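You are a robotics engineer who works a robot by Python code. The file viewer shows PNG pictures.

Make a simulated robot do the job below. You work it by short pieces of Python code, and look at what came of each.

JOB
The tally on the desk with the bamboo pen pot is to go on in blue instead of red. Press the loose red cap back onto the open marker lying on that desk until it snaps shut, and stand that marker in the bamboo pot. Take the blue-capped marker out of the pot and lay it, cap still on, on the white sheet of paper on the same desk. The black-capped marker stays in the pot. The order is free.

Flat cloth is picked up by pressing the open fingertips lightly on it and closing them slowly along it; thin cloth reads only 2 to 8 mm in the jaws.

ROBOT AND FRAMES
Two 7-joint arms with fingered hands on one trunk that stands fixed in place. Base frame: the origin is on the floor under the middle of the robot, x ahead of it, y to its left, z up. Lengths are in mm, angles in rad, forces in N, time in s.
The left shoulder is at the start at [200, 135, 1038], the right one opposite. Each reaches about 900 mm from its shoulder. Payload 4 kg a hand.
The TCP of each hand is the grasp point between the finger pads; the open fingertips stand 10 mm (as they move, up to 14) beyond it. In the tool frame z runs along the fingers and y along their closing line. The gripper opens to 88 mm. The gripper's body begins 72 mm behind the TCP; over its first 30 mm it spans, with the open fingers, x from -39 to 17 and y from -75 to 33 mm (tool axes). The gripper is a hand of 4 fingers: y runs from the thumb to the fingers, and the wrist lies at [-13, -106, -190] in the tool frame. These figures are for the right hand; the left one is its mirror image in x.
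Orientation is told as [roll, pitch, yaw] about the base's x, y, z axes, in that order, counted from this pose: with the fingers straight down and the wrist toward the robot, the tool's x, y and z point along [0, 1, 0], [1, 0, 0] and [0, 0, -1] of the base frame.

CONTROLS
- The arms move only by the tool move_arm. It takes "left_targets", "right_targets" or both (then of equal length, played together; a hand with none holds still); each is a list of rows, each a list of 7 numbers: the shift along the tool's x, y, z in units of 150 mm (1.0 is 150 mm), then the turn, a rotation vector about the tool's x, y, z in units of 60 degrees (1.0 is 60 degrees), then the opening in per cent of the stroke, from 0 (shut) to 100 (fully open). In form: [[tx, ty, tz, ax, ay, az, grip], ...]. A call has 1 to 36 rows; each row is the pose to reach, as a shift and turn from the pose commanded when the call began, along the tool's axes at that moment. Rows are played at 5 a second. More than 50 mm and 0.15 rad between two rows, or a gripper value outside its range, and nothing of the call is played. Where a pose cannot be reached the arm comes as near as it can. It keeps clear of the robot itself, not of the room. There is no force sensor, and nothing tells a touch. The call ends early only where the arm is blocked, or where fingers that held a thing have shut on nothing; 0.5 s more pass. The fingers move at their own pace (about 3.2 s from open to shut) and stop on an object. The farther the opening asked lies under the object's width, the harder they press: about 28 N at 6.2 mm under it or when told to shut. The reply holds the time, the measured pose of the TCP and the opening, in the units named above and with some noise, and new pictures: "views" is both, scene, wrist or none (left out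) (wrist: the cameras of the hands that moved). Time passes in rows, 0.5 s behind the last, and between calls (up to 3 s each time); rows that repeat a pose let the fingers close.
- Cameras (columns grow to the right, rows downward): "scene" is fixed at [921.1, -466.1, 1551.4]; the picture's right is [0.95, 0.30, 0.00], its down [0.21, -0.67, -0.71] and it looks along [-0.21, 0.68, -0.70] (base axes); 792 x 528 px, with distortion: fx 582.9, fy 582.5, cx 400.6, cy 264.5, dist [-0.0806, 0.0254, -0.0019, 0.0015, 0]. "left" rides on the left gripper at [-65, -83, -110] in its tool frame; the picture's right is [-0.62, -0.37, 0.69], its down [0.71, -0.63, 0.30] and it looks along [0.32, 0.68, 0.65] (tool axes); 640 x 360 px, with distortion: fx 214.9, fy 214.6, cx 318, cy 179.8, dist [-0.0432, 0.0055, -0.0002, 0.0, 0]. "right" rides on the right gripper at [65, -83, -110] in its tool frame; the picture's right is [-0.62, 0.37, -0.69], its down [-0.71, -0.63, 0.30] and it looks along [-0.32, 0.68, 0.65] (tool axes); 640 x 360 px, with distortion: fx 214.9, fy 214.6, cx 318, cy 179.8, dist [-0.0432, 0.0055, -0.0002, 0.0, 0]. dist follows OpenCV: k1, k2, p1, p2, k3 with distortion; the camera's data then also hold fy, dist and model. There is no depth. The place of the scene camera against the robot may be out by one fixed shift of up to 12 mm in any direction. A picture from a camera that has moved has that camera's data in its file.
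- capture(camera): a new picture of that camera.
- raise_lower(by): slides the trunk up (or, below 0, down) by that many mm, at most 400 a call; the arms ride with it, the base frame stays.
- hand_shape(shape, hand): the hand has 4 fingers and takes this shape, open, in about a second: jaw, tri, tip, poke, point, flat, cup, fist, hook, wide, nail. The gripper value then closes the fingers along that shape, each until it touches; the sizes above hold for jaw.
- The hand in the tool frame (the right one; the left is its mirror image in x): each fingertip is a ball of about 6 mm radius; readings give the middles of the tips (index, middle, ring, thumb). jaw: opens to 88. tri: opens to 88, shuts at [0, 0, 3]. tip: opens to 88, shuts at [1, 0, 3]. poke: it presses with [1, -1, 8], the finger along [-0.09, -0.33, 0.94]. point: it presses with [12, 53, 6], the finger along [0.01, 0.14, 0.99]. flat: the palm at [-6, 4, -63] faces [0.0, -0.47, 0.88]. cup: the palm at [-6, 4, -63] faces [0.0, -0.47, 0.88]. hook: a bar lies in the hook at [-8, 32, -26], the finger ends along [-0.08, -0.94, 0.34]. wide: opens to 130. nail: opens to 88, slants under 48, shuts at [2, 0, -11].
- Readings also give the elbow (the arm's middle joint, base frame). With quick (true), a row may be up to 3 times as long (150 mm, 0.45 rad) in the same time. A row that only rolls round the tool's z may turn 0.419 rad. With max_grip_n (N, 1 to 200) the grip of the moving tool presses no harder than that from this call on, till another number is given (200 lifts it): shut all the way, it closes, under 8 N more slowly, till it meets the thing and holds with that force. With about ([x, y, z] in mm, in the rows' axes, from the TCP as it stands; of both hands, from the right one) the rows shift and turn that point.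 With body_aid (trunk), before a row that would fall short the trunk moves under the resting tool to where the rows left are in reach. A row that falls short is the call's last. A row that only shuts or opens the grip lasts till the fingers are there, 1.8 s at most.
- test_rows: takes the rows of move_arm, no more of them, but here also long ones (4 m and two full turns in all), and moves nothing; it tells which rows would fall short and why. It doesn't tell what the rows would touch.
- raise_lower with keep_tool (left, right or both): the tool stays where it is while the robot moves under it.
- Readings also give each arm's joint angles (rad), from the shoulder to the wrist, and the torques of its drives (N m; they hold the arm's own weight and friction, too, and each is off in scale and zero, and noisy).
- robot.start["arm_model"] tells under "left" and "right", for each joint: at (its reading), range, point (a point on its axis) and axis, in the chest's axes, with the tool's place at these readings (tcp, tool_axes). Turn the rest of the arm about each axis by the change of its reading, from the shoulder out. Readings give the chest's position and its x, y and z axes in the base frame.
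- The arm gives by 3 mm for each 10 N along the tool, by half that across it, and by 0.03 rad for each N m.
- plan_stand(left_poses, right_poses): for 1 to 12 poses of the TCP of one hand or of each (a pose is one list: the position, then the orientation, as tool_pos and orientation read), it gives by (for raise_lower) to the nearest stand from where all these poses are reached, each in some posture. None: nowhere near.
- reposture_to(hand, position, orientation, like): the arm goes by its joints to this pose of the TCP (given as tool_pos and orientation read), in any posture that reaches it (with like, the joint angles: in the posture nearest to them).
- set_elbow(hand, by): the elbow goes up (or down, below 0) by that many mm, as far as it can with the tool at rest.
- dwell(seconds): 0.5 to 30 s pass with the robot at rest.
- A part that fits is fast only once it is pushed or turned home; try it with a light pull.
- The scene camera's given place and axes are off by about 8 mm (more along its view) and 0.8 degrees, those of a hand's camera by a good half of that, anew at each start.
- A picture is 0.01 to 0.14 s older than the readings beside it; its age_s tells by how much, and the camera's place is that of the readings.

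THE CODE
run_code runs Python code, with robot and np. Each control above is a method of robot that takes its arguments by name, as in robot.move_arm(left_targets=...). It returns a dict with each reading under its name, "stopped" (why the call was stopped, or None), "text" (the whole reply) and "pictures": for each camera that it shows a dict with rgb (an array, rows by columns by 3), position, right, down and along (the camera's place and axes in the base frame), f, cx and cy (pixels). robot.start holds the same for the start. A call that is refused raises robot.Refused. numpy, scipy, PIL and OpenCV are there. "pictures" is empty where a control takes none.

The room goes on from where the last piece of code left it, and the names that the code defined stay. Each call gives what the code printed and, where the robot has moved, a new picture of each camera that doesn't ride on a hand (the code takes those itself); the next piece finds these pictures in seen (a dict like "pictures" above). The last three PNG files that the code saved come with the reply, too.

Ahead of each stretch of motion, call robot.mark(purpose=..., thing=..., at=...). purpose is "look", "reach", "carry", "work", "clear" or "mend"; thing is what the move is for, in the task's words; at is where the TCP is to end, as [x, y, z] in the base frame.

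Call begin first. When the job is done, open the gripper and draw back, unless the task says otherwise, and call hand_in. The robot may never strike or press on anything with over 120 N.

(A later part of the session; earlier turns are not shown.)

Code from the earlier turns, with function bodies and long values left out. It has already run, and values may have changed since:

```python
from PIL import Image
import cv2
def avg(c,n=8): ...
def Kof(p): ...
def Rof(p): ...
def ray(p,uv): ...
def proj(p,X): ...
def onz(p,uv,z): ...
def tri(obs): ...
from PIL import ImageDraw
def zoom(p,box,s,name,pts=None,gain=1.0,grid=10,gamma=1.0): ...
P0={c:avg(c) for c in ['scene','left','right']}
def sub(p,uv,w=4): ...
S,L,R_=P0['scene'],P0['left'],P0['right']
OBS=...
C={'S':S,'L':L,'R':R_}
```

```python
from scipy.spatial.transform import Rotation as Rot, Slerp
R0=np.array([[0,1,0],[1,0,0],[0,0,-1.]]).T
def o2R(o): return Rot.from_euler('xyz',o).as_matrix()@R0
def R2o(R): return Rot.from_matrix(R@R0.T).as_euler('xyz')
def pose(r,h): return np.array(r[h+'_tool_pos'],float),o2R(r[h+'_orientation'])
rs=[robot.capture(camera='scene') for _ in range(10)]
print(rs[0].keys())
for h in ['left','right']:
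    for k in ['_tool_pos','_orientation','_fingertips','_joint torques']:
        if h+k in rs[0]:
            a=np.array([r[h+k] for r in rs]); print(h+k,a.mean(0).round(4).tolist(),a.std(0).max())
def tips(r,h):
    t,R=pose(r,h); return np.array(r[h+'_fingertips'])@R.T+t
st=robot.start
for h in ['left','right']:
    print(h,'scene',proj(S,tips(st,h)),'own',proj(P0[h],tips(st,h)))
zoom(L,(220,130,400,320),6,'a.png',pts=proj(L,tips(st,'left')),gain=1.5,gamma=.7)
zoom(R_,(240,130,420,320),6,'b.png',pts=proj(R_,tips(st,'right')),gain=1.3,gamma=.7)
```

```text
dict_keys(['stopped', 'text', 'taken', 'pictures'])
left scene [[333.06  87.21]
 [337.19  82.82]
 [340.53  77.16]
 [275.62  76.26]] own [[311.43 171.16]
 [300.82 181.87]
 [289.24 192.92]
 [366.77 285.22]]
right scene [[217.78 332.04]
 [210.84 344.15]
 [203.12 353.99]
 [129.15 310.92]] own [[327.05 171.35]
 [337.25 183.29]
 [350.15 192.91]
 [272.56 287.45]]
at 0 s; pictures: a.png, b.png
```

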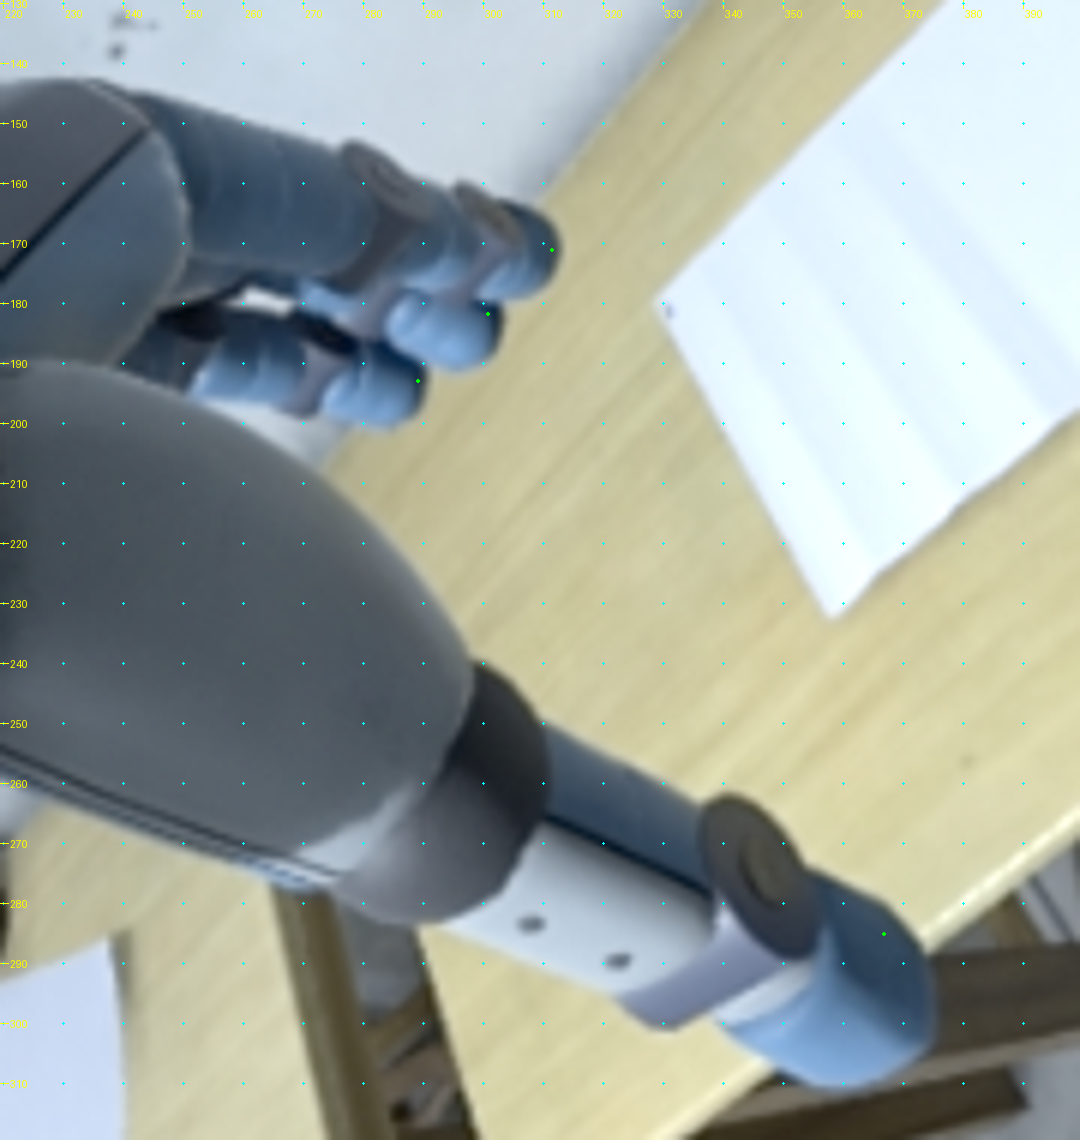

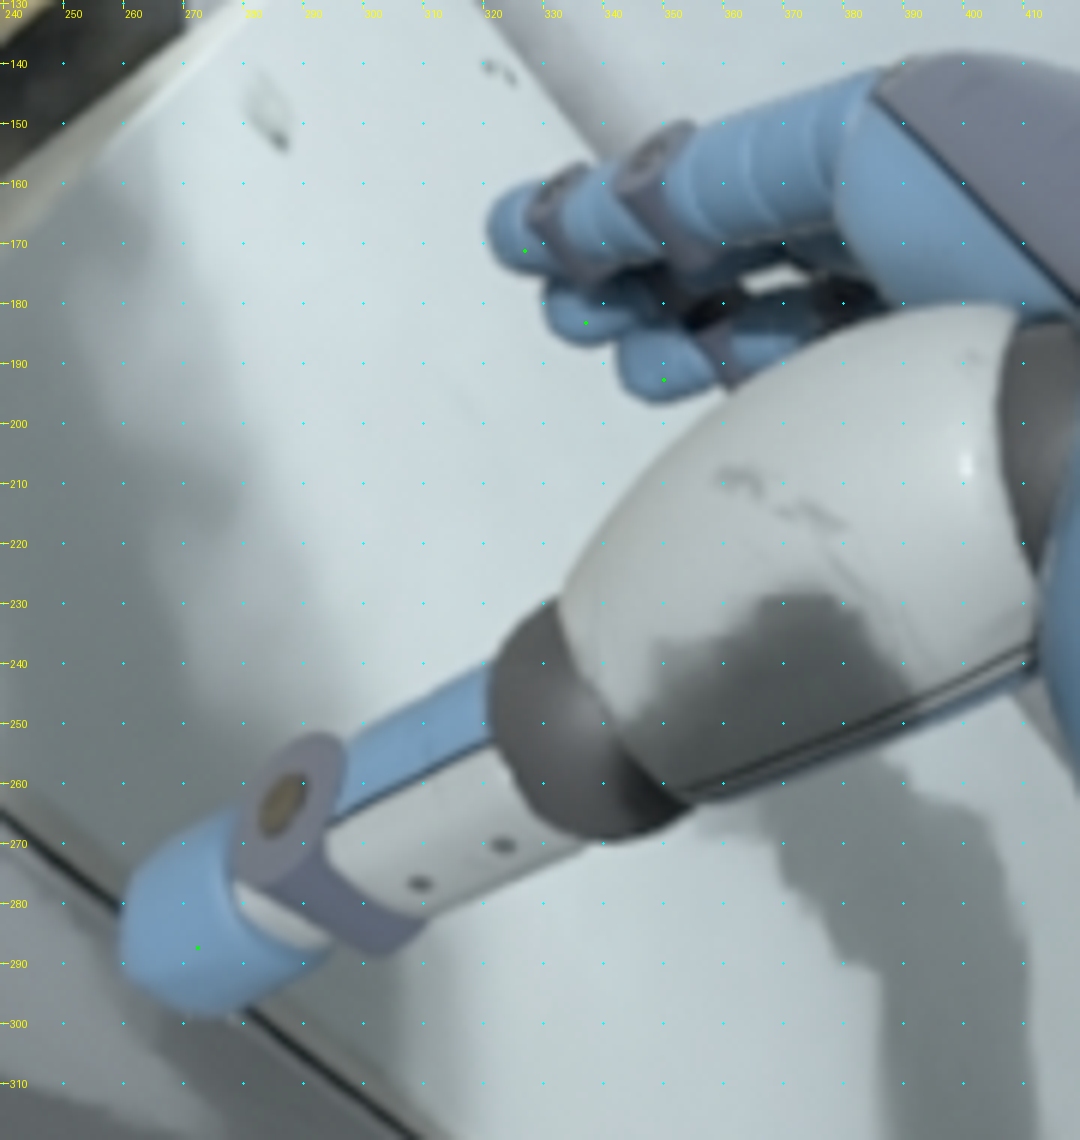

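```python
from scipy.optimize import least_squares
CAL={c:np.zeros(6) for c in ['scene','left','right']}
def corr(p,c=None,cal=None):
    c=c or p['cam']; v=(cal or CAL)[c]; R=Rof(p)
    q=dict(p); q['position']=p['position']+R.T@v[:3]
    R2=Rot.from_rotvec(np.radians(v[3:])).as_matrix().T@R
    q['right'],q['down'],q['along']=R2; return q
for c in P0: P0[c]['cam']=c
VIEWS={'S':S,'L':L,'R':R_}
KNOWN=[]
for v,h,uvs in [('L','left',[(304.7,171.2),(295.5,183.3),(283.3,193.6),(359.3,295.2)]),
                ('R','right',[(328.4,167.3),(337.3,179.5),(349.6,189.5),(273.8,284)]),
                ('S','right',[(210,340),(203.3,354.5),(193.3,363.5),(114.7,318)]),
                ('S','left',[(330,85),(334.3,82.3),(337.8,75.5),(270.2,74.4)])]:
    for X,uv in zip(tips(st,h),uvs): KNOWN.append((v,X,uv,1.2))
ONZ={'pA':0.5,'pB':0.5,'pC':0.3,'pD':0.3,'knot':0,'nib':8.5,'butt':8.5}
SIG={'rim':1.0,'bluetop':.8,'blacktop':1.0,'captop':.8,'knot':1.,'nib':.7,'butt':.7}
DIST=[]
def BA(verbose=True):
    names=list(OBS); cams=list(CAL); vs=[v for v in VIEWS if VIEWS[v]['cam']!='scene']
    X0=[tri([(corr(VIEWS[v]),u) for v,u in OBS[k].items()])[0] for k in names]
    x0=np.r_[np.concatenate([CAL[c] for c in cams]),750,np.ravel(X0),np.zeros(6*len(vs))]
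    n=len(names)
    def res(x,lab=False):
        cal={c:x[6*i:6*i+6] for i,c in enumerate(cams)}; zd=x[18]; X=dict(zip(names,x[19:19+3*n].reshape(-1,3)))
        ve=x[19+3*n:].reshape(-1,6)
        V={v:corr(p,cal={p['cam']:cal[p['cam']]+(ve[vs.index(v)] if v in vs else 0)}) for v,p in VIEWS.items()}; r=[];l=[]
        for c in cams:
            s=np.array([8,8,12,.7,.7,.7]) if c=='scene' else np.array([3,3,4.5,.45,.45,.45]); r+=list(cal[c]/s)
        r+=list((ve/np.array([.3,.3,.3,.06,.06,.06])).ravel())
        for v,Xk,uv,s in KNOWN:
            e=proj(V[v],Xk)[0]-uv; r+=list(e/s); l.append((v,'tip',e))
        for k in names:
            for v,uv in OBS[k].items():
                e=proj(V[v],X[k])[0]-uv; r+=list(e/SIG.get(k,.4)); l.append((v,k,e))
            if k in ONZ: r.append((X[k][2]-zd-ONZ[k])/.5)
        for a,b,d,s in DIST: r.append((np.linalg.norm(X[a]-X[b])-d)/s)
        return (cal,zd,X,l) if lab else np.array(r)
    s=least_squares(res,x0,x_scale='jac',loss='soft_l1',f_scale=2); cal,zd,X,l=res(s.x,True); sd=np.sqrt(np.diag(np.linalg.inv(s.jac.T@s.jac)))
    CAL.update(cal)
    print('cost',s.cost,'zd',zd,sd[18]); print(cal)
    for i,k in enumerate(names): print(k,X[k],sd[19+3*i:22+3*i])
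    if verbose: print([(a,b,e.round(1).tolist()) for a,b,e in l if np.abs(e).max()>1])
    return zd,X
ZD,X=BA()
for a,b in [('pA','pB'),('pB','pC'),('pC','pD'),('pD','pA'),('nib','butt'),('bluetop','blacktop')]: print(a,b,np.linalg.norm(X[a]-X[b]))
```

```text
cost 16.45989727186099 zd 749.8754742686883 2.6693578849134023
{'scene': array([-4.73, -1.32, 27.62,  0.31,  0.39,  0.06]), 'left': array([ 4.95, -1.33,  7.1 , -0.1 , -0.02,  0.14]), 'right': array([-0.91,  1.94,  0.39, -0.26,  0.16, -0.03])}
pA [707.94 440.41 750.21] [1.89 2.98 2.73]
pB [915.91 429.46 750.48] [2.48 3.36 2.73]
pC [896.67 134.02 750.17] [2.38 2.05 2.7 ]
pD [688.11 147.96 750.19] [1.66 1.8  2.64]
nib [887.27  86.11 758.36] [2.46 1.99 2.7 ]
butt [787.86   8.66 758.41] [2.11 1.65 2.69]
captop [710.31  69.9  783.09] [1.8  1.7  2.76]
knot [722.06  94.75 749.9 ] [2.25 2.15 2.7 ]
bluetop [973.56  32.13 900.13] [2.44 1.93 2.47]
blacktop [957.35  25.   899.94] [2.48 2.03 2.66]
rim [983.76  -8.9  853.24] [2.8  2.11 3.06]
[('L', 'tip', [-1.1, -0.1]), ('L', 'tip', [-0.8, 1.1]), ('L', 'tip', [1.3, -1.3]), ('S', 'tip', [-1.5, -1.2]), ('S', 'tip', [1.3, 0.1]), ('S', 'tip', [-0.0, -1.0])]
pA pB 208.25409669442334
pB pC 296.06453693614446
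pC pD 209.02422294390342
pD pA 293.1166518811881
nib butt 126.0121833742063
bluetop blacktop 17.708798258152854
at 0 s; pictures: none, as the robot has not moved
```

```python
DIST[:]=[('pA','pB',210,.7),('pC','pD',210,.7),('pB','pC',296.7,1),('pD','pA',296.7,1)]
OBS['pA']['S']=(431.8,228.4); OBS['pD']['S']=(376.8,333.1)
ZD,X=BA()
Sc,Lc,Rc=corr(S),corr(L),corr(R_)
print('desk corners',[onz(Sc,u,ZD) for u in [(257,441),(416,143),(610,177),(579,520)]])
print(onz(Rc,(119,227),ZD),onz(Rc,(269,112),ZD),onz(Lc,(633,71),ZD))
print('cabinet front corner',tri([(Sc,(252,450)),(Rc,(200,212))]), 'mark',tri([(Sc,(428,523)),(Rc,(284,148))]))
# cylinders
def cylw(p,uv,w,X): return w*((X-p['position'])@p['along'])/p['f']
def ring(c,ax,r,n=36):
    ax=np.array(ax,float);ax/=np.linalg.norm(ax);a=np.cross(ax,[.3,.5,.81]);a/=np.linalg.norm(a);b=np.cross(ax,a)
    t=np.linspace(0,2*np.pi,n,endpoint=False);return np.array(c)+r*(np.outer(np.cos(t),a)+np.outer(np.sin(t),b))
rim=X['rim'];pts=np.vstack([ring(rim,[0,0,1],41),ring(rim,[0,0,1],36),ring([rim[0],rim[1],ZD],[0,0,1],41)])
print('bluecapbottom',tri([(Sc,(551.5,396.5)),(Lc,(387.3,36.7))]),'black',tri([(Sc,(538.2,398)),(Lc,(393.2,34.3)),(Rc,(245.8,60))]))
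zoom(Sc,(495,360,605,500),7,'a.png',gain=1.3,gamma=0.8,pts=proj(Sc,pts))
zoom(Lc,(365,5,445,75),12,'b.png',pts=proj(Lc,pts),gamma=.7)
zoom(Rc,(210,30,285,115),11,'c.png',pts=proj(Rc,pts),gamma=.7)
```

```text
cost 16.67417992063038 zd 748.3533924713765 1.79294430092707
{'scene': array([-5.65, -2.83, 26.4 ,  0.19,  0.51, -0.04]), 'left': array([ 5.09, -1.94,  6.3 , -0.27, -0.11,  0.13]), 'right': array([-1.16,  2.32,  0.62, -0.15,  0.24, -0.1 ])}
pA [707.71 443.46 748.74] [1.75 1.83 1.82]
pB [917.44 431.37 748.91] [1.81 1.93 1.84]
pC [898.2  135.09 748.6 ] [1.7  1.63 1.85]
pD [688.56 148.15 748.71] [1.54 1.53 1.81]
nib [888.77  86.95 756.84] [1.92 1.66 1.85]
butt [789.05   9.06 756.9 ] [1.76 1.5  1.83]
captop [711.16  70.25 781.69] [1.63 1.55 2.23]
knot [723.05  95.25 748.38] [2.07 1.96 1.85]
bluetop [974.94  33.   899.36] [1.83 1.65 2.2 ]
blacktop [958.67  25.82 899.18] [1.94 1.8  2.42]
rim [985.36  -8.11 852.23] [2.13 1.89 2.69]
[('L', 'tip', [0.7, 1.0]), ('L', 'tip', [-0.5, 1.1]), ('L', 'tip', [0.9, -1.7]), ('R', 'tip', [1.0, 0.3]), ('S', 'tip', [-1.4, -1.2]), ('S', 'tip', [1.4, -0.0]), ('S', 'tip', [-0.2, -1.2])]
desk corners [array([ 584.49, -100.78,  748.35]), array([587.74, 743.67, 748.35]), array([1055.02,  745.68,  748.35]), array([1054.16,  -79.2 ,  748.35])]
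[577.65 -91.74 748.35] [1044.58  -99.91  748.35] [584.02 -96.87 748.35]
cabinet front corner (array([ 636.34, -161.85,  867.91]), [5.6, 5.6]) mark (array([ 867.15, -188.59,  870.45]), [0.8, 0.8])
bluecapbottom (array([981.48,  25.45, 867.78]), [1.4, 1.4]) black (array([964.92,  16.32, 869.65]), [1.7, 2.0, 0.9])
at 0 s; pictures: a.png, b.png, c.png
```

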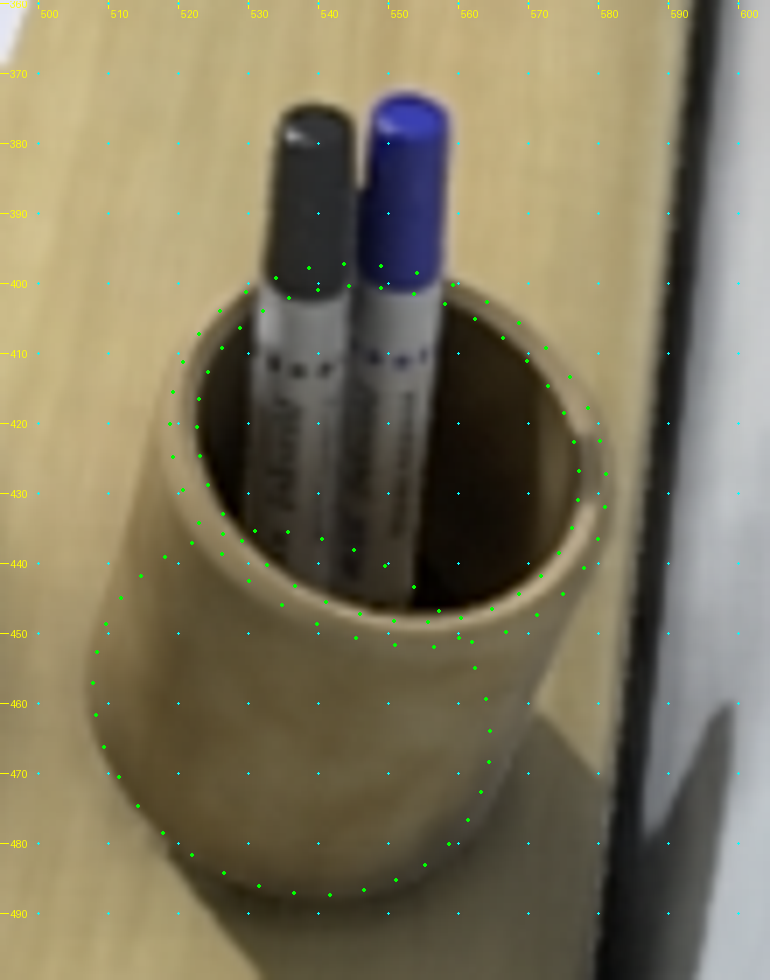

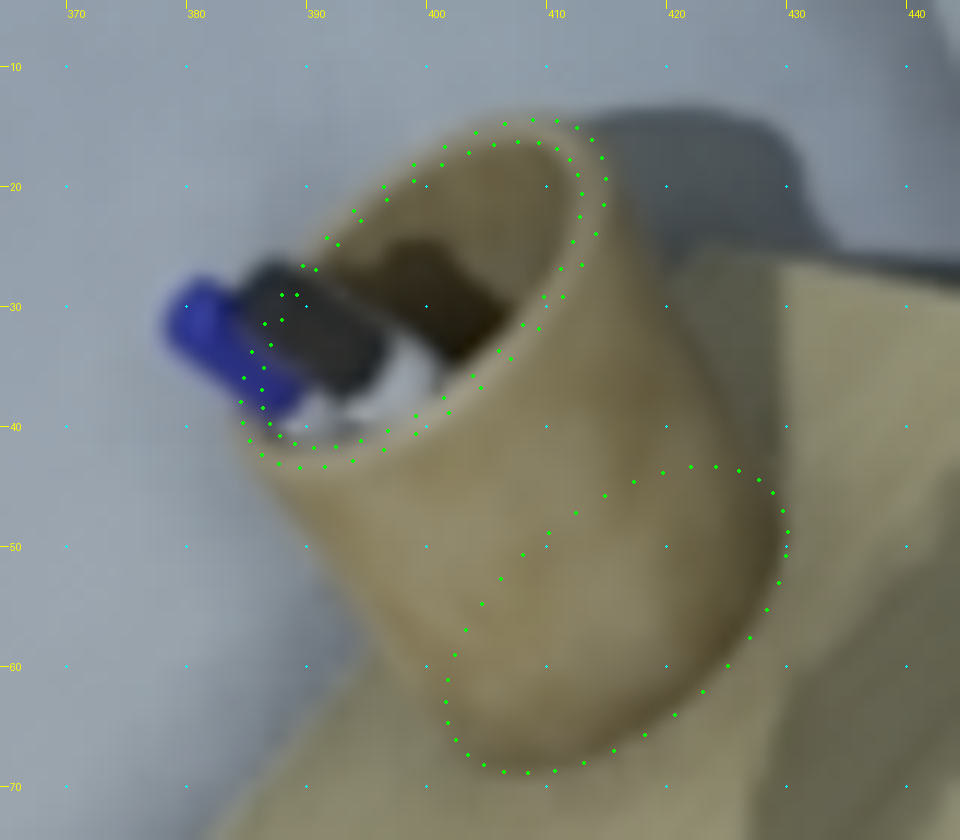

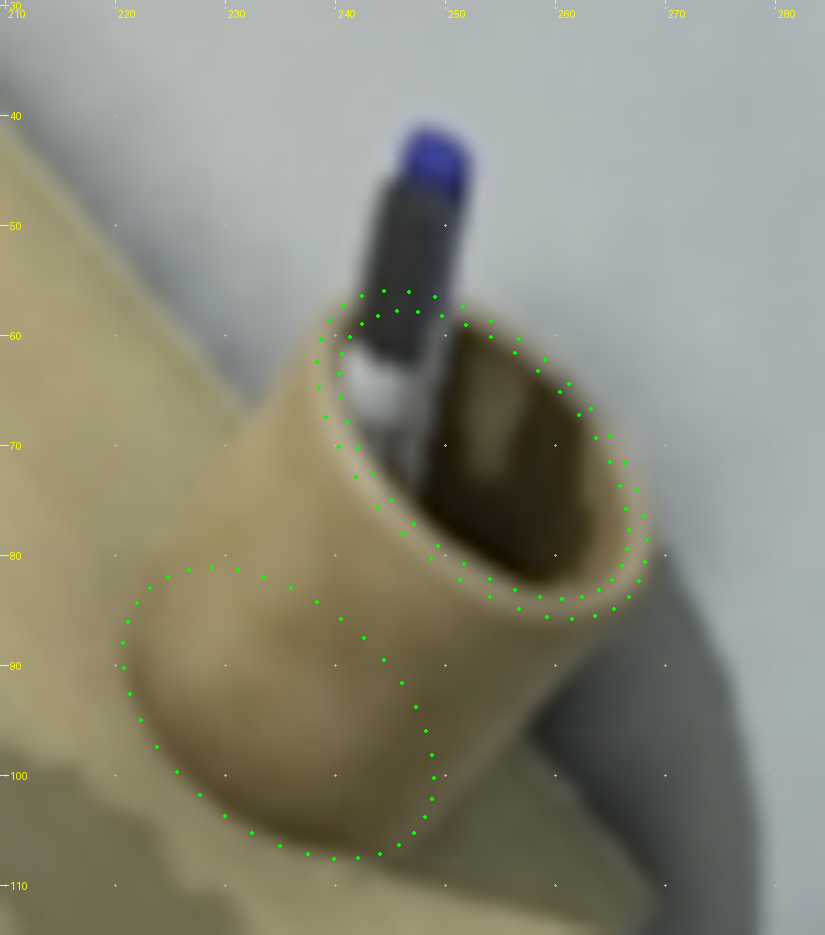

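```python
AM=robot.start['arm_model']; CH=np.array(st['chest position'],float); CHR=np.array(st['chest axes']).T
def fk(h,q,ch=None):
    m=AM[h]; R=np.eye(3); t=np.zeros(3); pts=[]
    for i in range(7):
        p=np.array(m['point'][i]);a=np.array(m['axis'][i]);a=a/np.linalg.norm(a)
        pts.append(R@p+t)
        Ri=Rot.from_rotvec(a*(q[i]-m['at'][i])).as_matrix()
        t=R@(p-Ri@p)+t; R=R@Ri
    ch=CH if ch is None else ch
    return R@np.array(m['tcp'])+t+ch,R@np.array(m['tool_axes']).T,np.array(pts)+ch
def ik(h,t,R,q0,ch=None):
    rg=np.array(AM[h]['range'])
    def f(q):
        a,b,_=fk(h,q,ch); return np.r_[a-t,200*Rot.from_matrix(b@R.T).as_rotvec(),1.0*(q-q0)]
    s=least_squares(f,np.clip(q0,rg[:,0]+.03,rg[:,1]-.03),bounds=(rg[:,0]+.02,rg[:,1]-.02)); return s.x,np.linalg.norm(s.fun[:6])
def U(v): v=np.array(v,float); return v/np.linalg.norm(v)
def Ryz(y,z):
    z=U(z); y=U(y-z*(np.dot(y,z))); return np.array([np.cross(y,z),y,z]).T
CMD={h:[np.array(st[h+'_tool_pos'],float),R0.copy(),100.] for h in ['left','right']}
def rows_of(h,path):
    t0,Rc_,_=CMD[h]
    return [[*map(float,Rc_.T@(t-t0)/150),*map(float,Rot.from_matrix(Rc_.T@R).as_rotvec()/np.radians(60)),float(g)] for t,R,g in path]
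side=U(np.r_[(X['bluetop']-X['blacktop'])[:2],0]); lean=np.cross([0,0,1],side)
up=U(lean*np.sin(np.radians(20))+np.array([0,0,np.cos(np.radians(20))]))
Gb=X['bluetop']-12*up
robot.mark(purpose='reach',thing='blue-capped marker',at=Gb.tolist())
r=robot.hand_shape(shape='tip',hand='left'); print(r['text'])
for th in [30,45,55]:
    t=np.radians(th); Rb=Ryz(np.cross(side,up),side*np.sin(t)-up*np.cos(t))
    q,e=ik('left',Gb,Rb,np.array(st['left_joint angles'])); print(th,R2o(Rb),q,e,fk('left',q)[2][[3,5]])
    print(robot.test_rows(left_targets=rows_of('left',[(Gb-60*Rb[:,2],Rb,50),(Gb,Rb,50),(Gb+130*up,Rb,50)]))['text'])
S1=avg('scene');L1=avg('left');S1['cam']='scene';L1['cam']='left'
zoom(S1,(240,0,360,100),9,'a.png',gain=1.5,gamma=.7,pts=proj(corr(S1),tips(r,'left')))
zoom(L1,(180,110,400,320),5,'b.png',pts=proj(corr(L1),tips(r,'left')),gain=1.5,gamma=.7)
```

```text
time_s: 0.9
left_tool_pos: [529.6, 286.5, 1129.7]
left_orientation: [0.0, 0.001, 0.0]
left_grip_width: 88.2
left_shape: tip
left_fingertips: [[0.5, 48.5, 1.5], [8.1, -3.1, -36.0], [21.5, -6.8, -42.2], [-0.3, -50.1, 1.3]]
left_joint angles: [0.483, -0.204, -0.131, 2.133, 0.504, 0.731, -0.916]
left_joint torques: [0.09, -3.9, 0.28, -7.01, 0.3, -0.31, 0.03]
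left_elbow: [165.8, 122.2, 1399.6]
right_tool_pos: [599.2, -190.1, 1117.0]
right_orientation: [0.0, 0.003, 0.001]
right_grip_width: 88.0
right_shape: jaw
right_fingertips: [[5.7, 48.4, 2.5], [-9.1, 49.2, 3.0], [-23.6, 50.3, -0.4], [0.7, -50.5, 1.2]]
right_joint angles: [0.185, -0.124, -0.037, 2.103, 0.251, 0.543, -0.398]
right_joint torques: [-0.21, -6.23, 0.37, -4.87, 0.11, -0.63, 0.03]
right_elbow: [191.9, -134.4, 1401.0]
trunk travel left (down, up): [-493.0, 277.0]
chest position: [201.7, 0.4, 1038.2]
chest axes: [[1.0, 0.0, -0.001], [0.0, 1.0, 0.0], [0.001, 0.0, 1.0]]
30 [ 0.52 -0.35 -1.16] [-0.11  1.17 -0.26  0.97 -1.4  -0.73  0.7 ] 0.06314424115943236 [[ 545.39  108.24 1146.72]
 [ 835.98  139.78 1012.26]]
every row is in reach
left fingertips at the last pose, as now bent (base frame): [[976.0, 28.0, 1027.0], [940.0, 79.0, 1044.0], [945.0, 90.0, 1053.0], [938.0, 113.0, 994.0]]
45 [ 0.79 -0.35 -1.16] [ 0.42  1.33  0.97  1.2  -0.47 -0.12 -1.37] 0.034110066044462185 [[ 536.88  252.94 1104.9 ]
 [ 802.    114.47  986.35]]
every row is in reach
left fingertips at the last pose, as now bent (base frame): [[976.0, 28.0, 1027.0], [933.0, 74.0, 1040.0], [934.0, 84.0, 1051.0], [938.0, 113.0, 994.0]]
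55 [ 0.96 -0.35 -1.16] [ 0.15  1.14  0.39  1.28 -0.59 -0.53 -0.84] 0.021736416198445296 [[ 540.17  173.52 1159.21]
 [ 784.33   97.75  963.87]]
every row is in reach
left fingertips at the last pose, as now bent (base frame): [[977.0, 28.0, 1027.0], [929.0, 71.0, 1036.0], [928.0, 80.0, 1048.0], [938.0, 113.0, 994.0]]
at 1 s; pictures: scene, a.png, b.png
```

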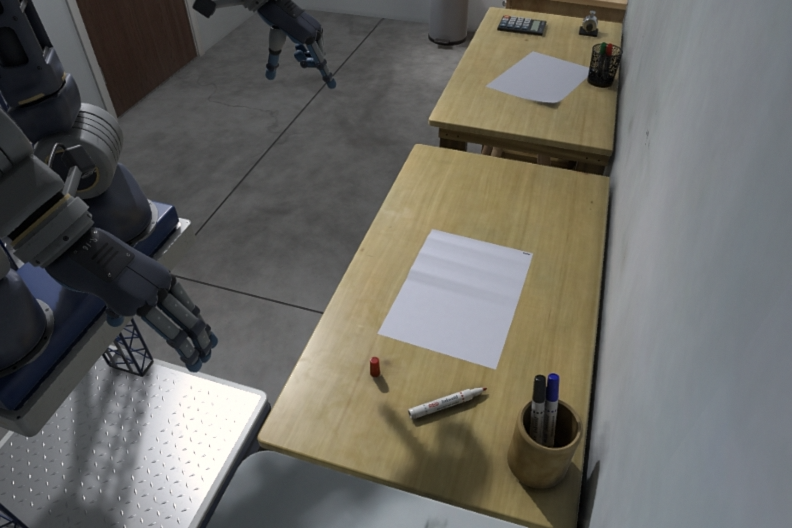

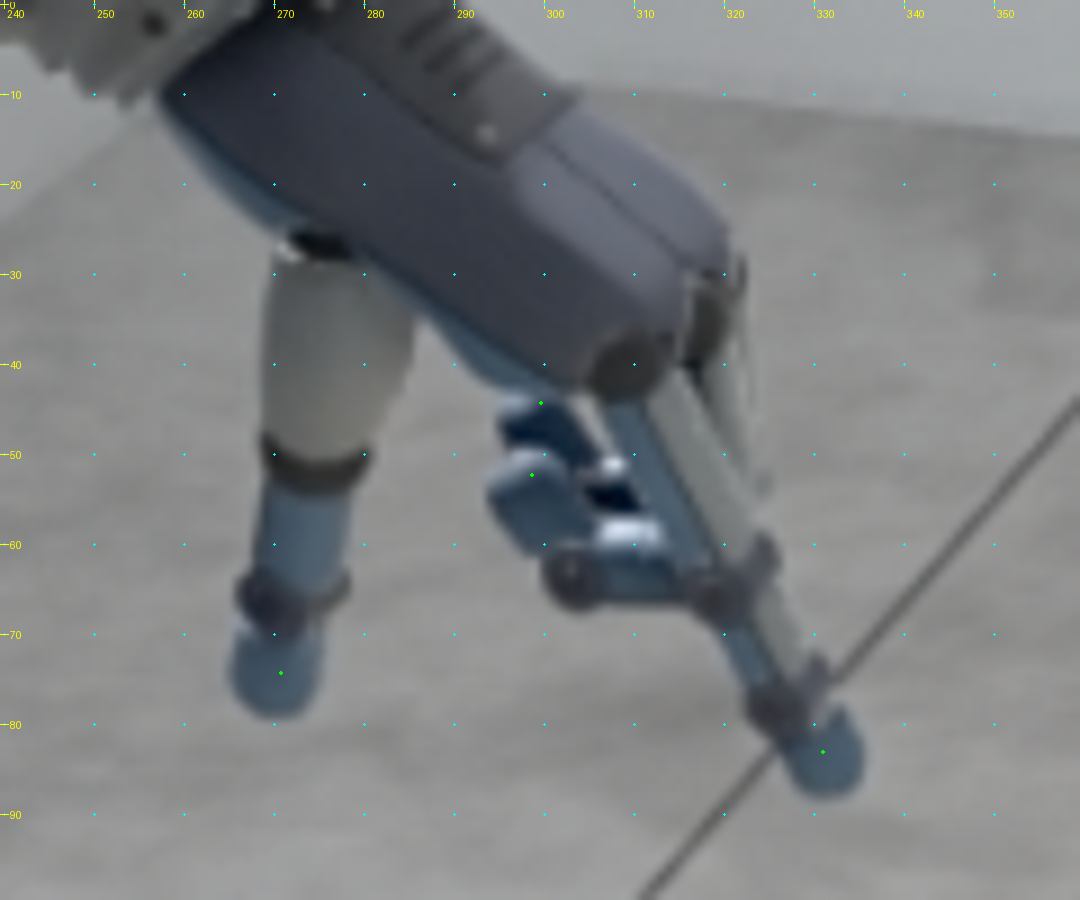

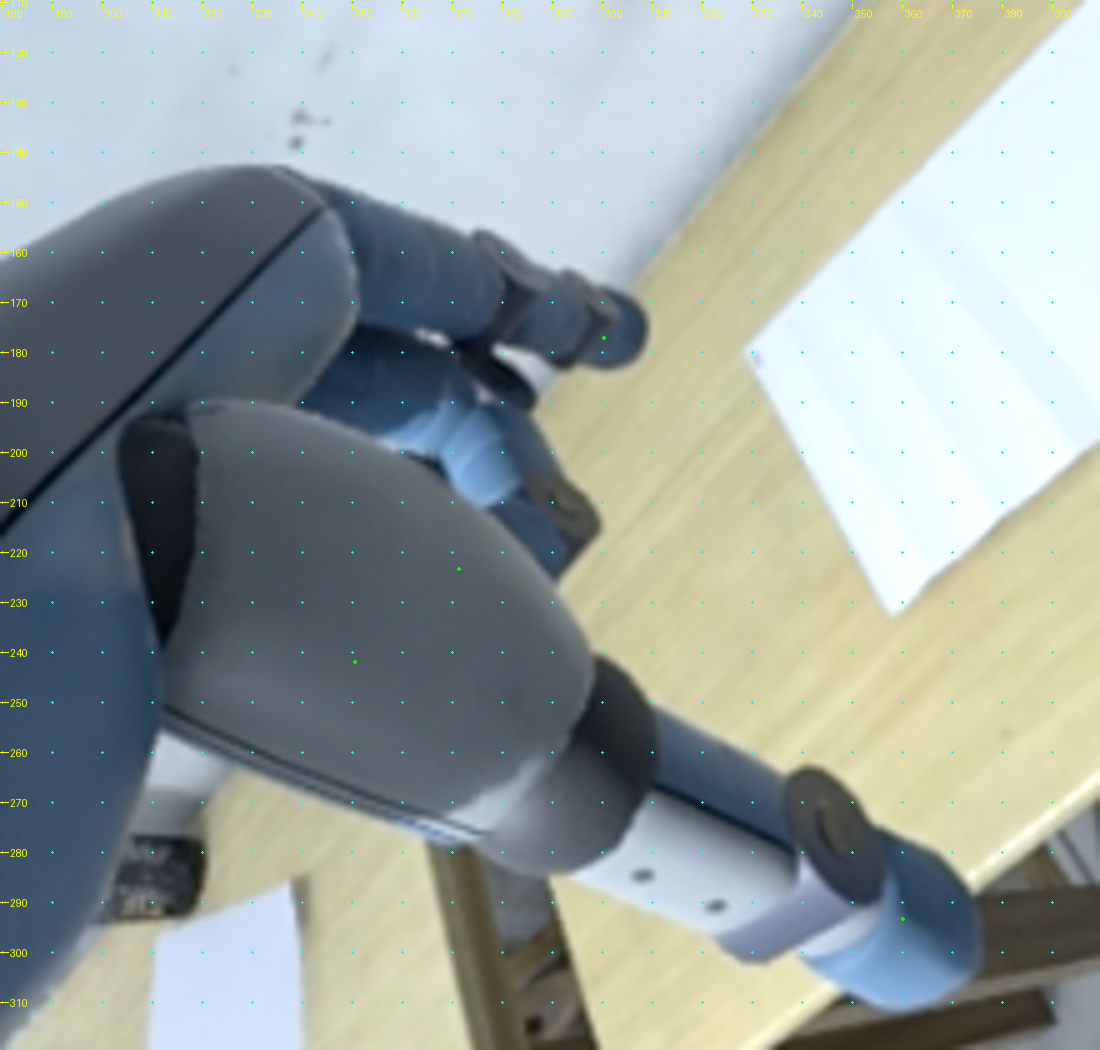

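```python
from scipy.ndimage import gaussian_filter1d
def mkpath(h,wps,v=38,w=.125,n=None,sm=.05,start=None):
    W=[tuple(start or CMD[h])]+[(np.array(t,float),R,g) for t,R,g in wps]
    d=[max(np.linalg.norm(b[0]-a[0])/v,Rot.from_matrix(b[1]@a[1].T).magnitude()/w,1e-3) for a,b in zip(W,W[1:])]
    s=np.r_[0,np.cumsum(d)]; T=s[-1]; s=s/T; N=600; u=np.linspace(0,1,N)
    Q=Slerp(s,Rot.from_matrix([a[1] for a in W]))(np.clip(u,0,s[-1])).as_quat()
    for i in range(1,N):
        if Q[i]@Q[i-1]<0: Q[i]*=-1
    A=np.c_[np.array([np.interp(u,s,[a[0][k] for a in W]) for k in range(3)]).T,Q,np.interp(u,s,[a[2] for a in W])]
    if len(W)>2 and sm:
        B=np.vstack([2*A[0]-A[:0:-1],A,2*A[-1]-A[-2::-1]]); A=gaussian_filter1d(B,sm*N,axis=0)[N-1:2*N-1]
    n=n or int(np.ceil(T))+2
    k=np.arange(n)+.5; vel=np.minimum(1,np.minimum(k,n-k)/2.); f=np.cumsum(vel)/vel.sum()
    out=[]
    for x in f[:-1]:
        a=np.array([np.interp(x,u,A[:,j]) for j in range(8)]); out.append((a[:3],Rot.from_quat(a[3:7]).as_matrix(),float(np.clip(a[7],0,100))))
    return out+[W[-1]]
LAST=[r]
def show(r,hs):
    print('t',r['time_s'],'stopped',r['stopped'])
    for h in hs:
        t,R=pose(r,h); print(h,t,'err',t-CMD[h][0],'rot',np.round(Rot.from_matrix(R@CMD[h][1].T).as_rotvec(),4).tolist(),'grip',r[h+'_grip_width'],r[h+'_fingertips'],'\n  q',r[h+'_joint angles'],'tau',r[h+'_joint torques'],'elbow',r[h+'_elbow'])
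    ex=[l for l in r['text'].split('\n') if not l.startswith(('left_','right_','time_s','chest','trunk'))]
    if ex: print(ex)
    print('chest',r['chest position'])
def padp(paths):
    n=max(len(p) for p in paths.values()); return {h:list(p)+[p[-1]]*(n-len(p)) for h,p in paths.items()}
def test(**paths):
    print(robot.test_rows(**{h+'_targets':rows_of(h,p) for h,p in padp(paths).items()})['text'])
def play(kw={},**paths):
    paths=padp(paths)
    r=robot.move_arm(**{h+'_targets':rows_of(h,p) for h,p in paths.items()},**kw)
    for h,p in paths.items(): CMD[h]=list(p[-1])
    LAST.append(r); show(r,paths); return r
def snap(c,n=6):
    p=avg(c,n); p['cam']=c; return p
th=np.radians(45); Rb=Ryz(np.cross(side,up),side*np.sin(th)-up*np.cos(th))
Tb=Gb-3*Rb[:,2]
pl=mkpath('left',[(Tb+120*up+[-130,30,0],Rb,48),(Tb+48*up,Rb,48)],sm=.1)
print(len(pl)); test(left=pl)
r=play(left=pl)
S2=snap('scene');L2=snap('left');r2=r
zoom(L2,(0,0,640,360),2,'a.png',grid=0,pts=proj(corr(L2),np.vstack([tips(r,'left')[[0,3]]]+[X[k] for k in ['bluetop','blacktop','rim','nib','butt','pC']])))
zoom(S2,(480,290,620,460),6,'b.png',gamma=.8,pts=proj(corr(S2),tips(r,'left')))
```

```text
17
every row is in reach
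left fingertips at the last pose, as now bent (base frame): [[985.0, 2.0, 952.0], [942.0, 49.0, 965.0], [943.0, 58.0, 976.0], [947.0, 87.0, 919.0]]
t 5.6 stopped None
left [965.8  44.  937.5] err [-1.94 -0.07  2.32] rot [0.0017, 0.0012, -0.0009] grip 42.4 [[0.2, 26.4, 3.9], [6.6, -3.0, -40.4], [21.6, -6.6, -46.9], [0.6, -27.6, 3.0]] 
  q [-0.361, 1.077, -0.654, 1.279, 2.3, 0.848, -2.815] tau [-0.42, -20.2, -3.33, -5.93, 0.43, 0.23, 0.07] elbow [518.2, 36.8, 1183.0]
["left joints allow a turn about the tool's z of: [1.222, -0.524]"]
chest [202.2, 0.3, 1038.1]
at 6 s; pictures: scene, a.png, b.png
```

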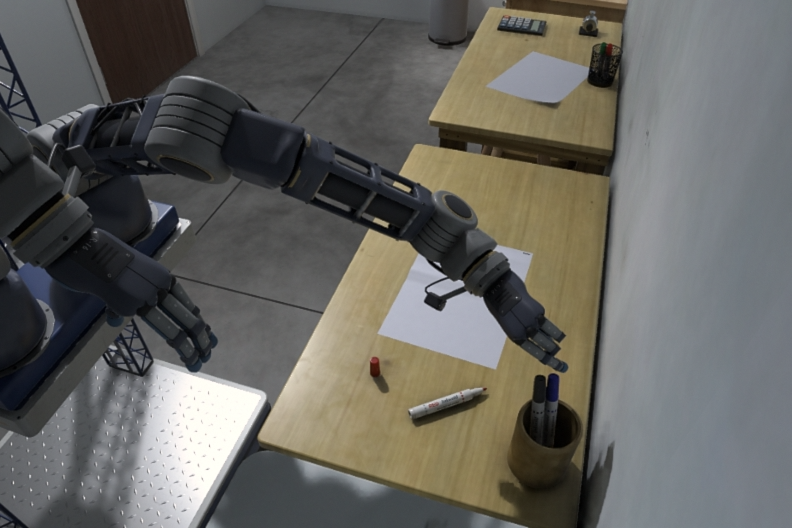

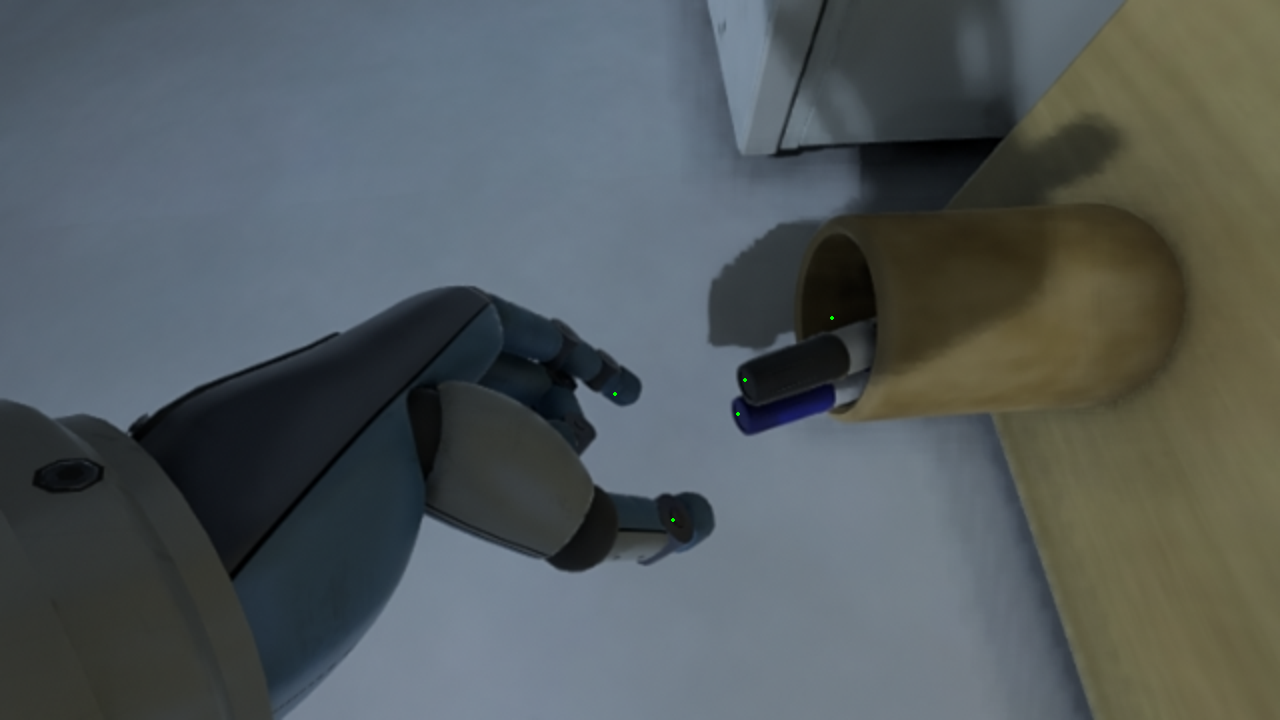

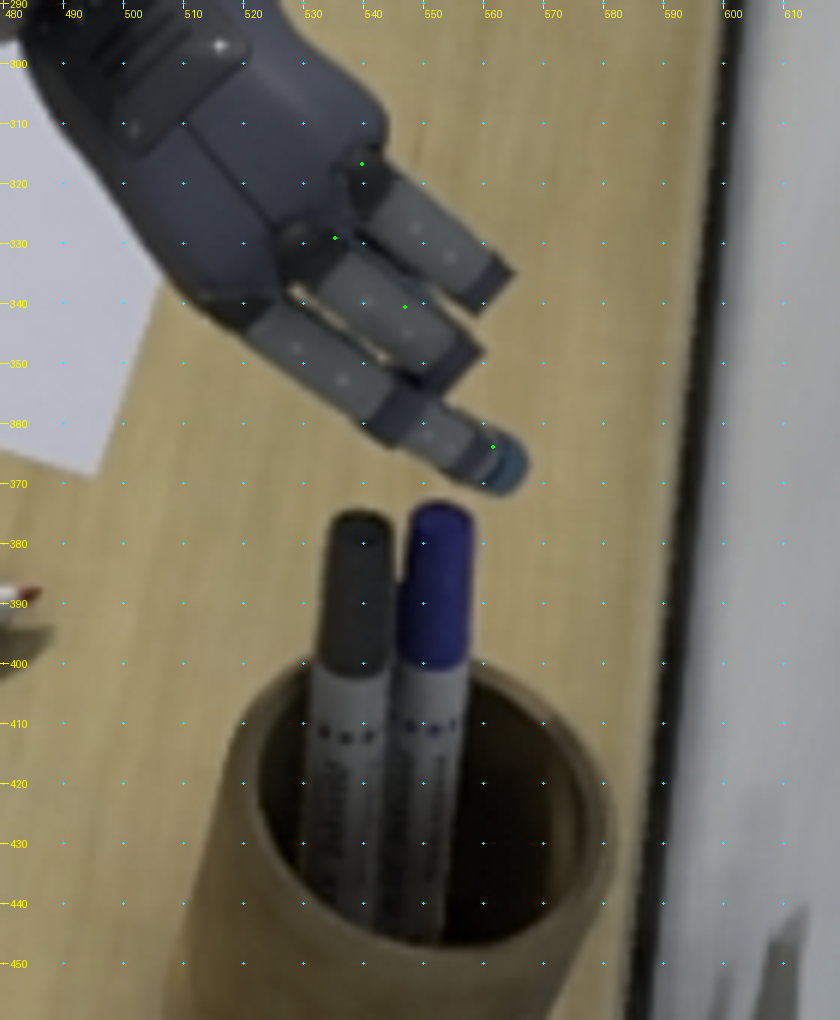

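```python
MNT={}
for h in ['left','right']:
    t=(np.array(st[h+'_tool_pos'])+np.array(LAST[0][h+'_tool_pos']))/2; R=pose(st,h)[1]
    MNT[h]=(R.T@(P0[h]['position']-t),Rof(P0[h])@R); print(MNT[h][0],MNT[h][1].round(4).tolist())
M=np.diag([-1,1,1.]); pm=(MNT['left'][0]+M@MNT['right'][0])/2
Rm=(MNT['left'][1]+M@MNT['right'][1]@M)/2; u_,_,v_=np.linalg.svd(Rm); Rm=u_@v_
MNT={'left':(pm,Rm),'right':(M@pm,M@Rm@M)}
def tool(p):
    a,B=MNT[p['cam']]; R=Rof(p).T@B; return p['position']-R@a,R
t,R=tool(L2); print(t,t-CMD['left'][0],Rot.from_matrix(R@Rb.T).as_rotvec()*1000)
tp=np.array(r2['left_fingertips'])@R.T+t
zoom(L2,(280,100,460,290),6,'a.png',gain=1.4,gamma=.7,pts=proj(corr(L2),np.vstack([tp[[0,3]]]+[X[k] for k in ['bluetop','blacktop','rim']]+[ring(X['rim'],[0,0,1],41.5)])))
print(proj(corr(S2),tp))
```

```text
[ -63.    -83.66 -111.17] [[-0.6193, -0.3683, 0.6935], [0.715, -0.6295, 0.3041], [0.3246, 0.6841, 0.6532]]
[  64.53  -83.36 -108.6 ] [[-0.6207, 0.3666, -0.6931], [-0.7136, -0.6304, 0.3056], [-0.3249, 0.6842, 0.6529]]
[966.88  43.26 934.95] [-0.86 -0.81 -0.23] [1.39 2.84 1.96]
[[562.06 365.83]
 [535.79 331.14]
 [540.32 318.84]
 [547.26 342.41]]
at 6 s; pictures: a.png
```

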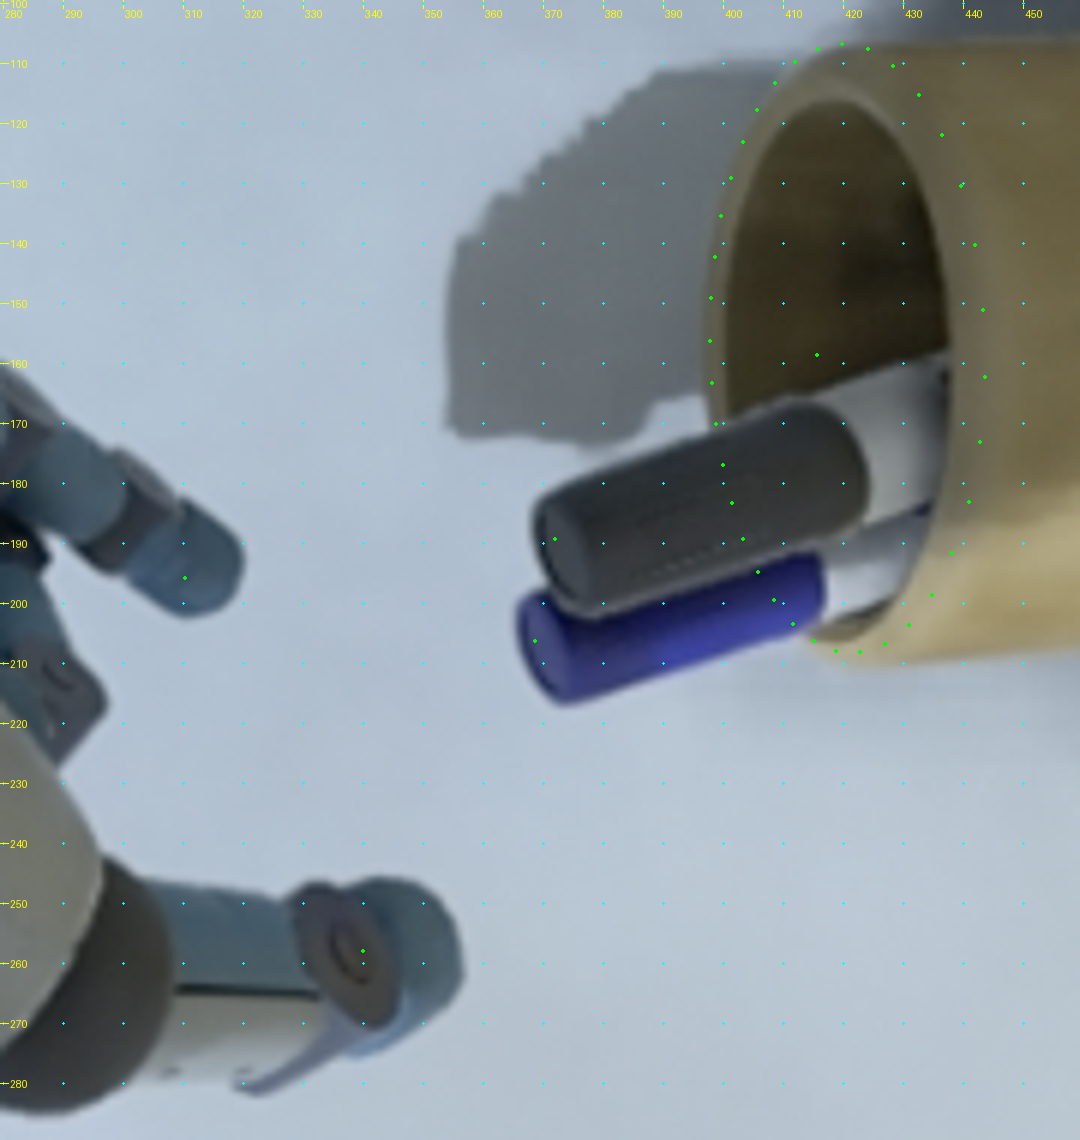

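```python
VIEWS['L2']=L2; OBS['bluetop']['L2']=(370.0,207); OBS['blacktop']['L2']=(373.2,191); OBS['rim']['L2']=(415,160)
KNOWN+= [('L2',tp[0],(311.3,193.3),1.5),('L2',tp[3],(342.8,260),2),('S',tp[0],(562.5,366.8),1.)]
ZD,X=BA()
Gb=X['bluetop']-12.5*up; Tb=Gb-3.5*Rb[:,2]+np.array([.8,.8,.2]); print(Tb)
robot.mark(purpose='reach',thing='blue-capped marker',at=Tb.tolist())
pl=mkpath('left',[(Tb,Rb,38)],v=14)+[(Tb,Rb,0)]
r=play({'max_grip_n':18,'views':'wrist'},left=pl)
p=r['pictures']['left'];t,R=pose(r,'left');print(R.T@(p['position']-t))
S3=snap('scene');L3=snap('left');r3=r
print(tool(L3)[0])
zoom(L3,(240,100,460,290),5,'a.png',gain=1.4,gamma=.7)
zoom(S3,(490,330,620,470),6,'b.png',gamma=.8)
```

```text
cost 19.99165256598176 zd 748.511010502105 1.2357484808099655
{'scene': array([-6.31, -3.  , 26.94,  0.2 ,  0.55, -0.11]), 'left': array([ 4.8 , -2.01,  6.49, -0.32, -0.13,  0.11]), 'right': array([-1.12,  2.55,  0.69, -0.07,  0.21, -0.09])}
pA [707.67 444.   748.9 ] [1.48 1.47 1.31]
pB [917.4  432.16 749.09] [1.51 1.43 1.29]
pC [898.28 135.83 748.76] [1.13 1.16 1.28]
pD [688.64 148.67 748.85] [1.03 1.21 1.28]
nib [888.86  87.65 757.  ] [1.37 1.28 1.31]
butt [789.21   9.65 757.05] [1.24 1.2  1.29]
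captop [711.3   70.78 781.75] [1.21 1.32 1.95]
knot [723.21  95.78 748.53] [1.7  1.75 1.32]
bluetop [974.88  33.65 899.15] [1.31 0.74 0.79]
blacktop [958.77  26.85 899.05] [1.44 0.84 0.86]
rim [985.66  -7.23 853.2 ] [1.44 0.99 1.12]
[('L', 'tip', [1.4, -1.6]), ('R', 'tip', [1.1, 0.4]), ('S', 'tip', [-1.5, -1.0]), ('S', 'tip', [1.2, -0.0]), ('S', 'tip', [-0.0, -1.2]), ('L2', 'tip', [-0.4, 2.5]), ('L2', 'tip', [-2.0, -2.0]), ('L', 'rim', [-1.1, 0.1])]
[974.8   30.32 889.93]
t 9.1 stopped None
left [973.2  30.1 891. ] err [-1.6  -0.22  1.07] rot [-0.0008, 0.0021, -0.0006] grip 11.2 [[-1.5, 9.5, 2.7], [7.3, -2.9, -44.4], [21.0, -6.3, -50.3], [-1.1, -10.7, 1.7]] 
  q [-0.358, 1.169, -0.628, 1.23, 2.386, 0.838, -2.878] tau [0.37, -19.68, -3.05, -5.18, 0.41, 0.26, 0.02] elbow [530.7, 35.8, 1149.1]
["left joints allow a turn about the tool's z of: [1.222, -0.349]"]
chest [202.2, 0.3, 1038.1]
[ -62.96  -83.71 -109.84]
[973.66  30.86 891.31]
at 9 s; pictures: scene, a.png, b.png
```

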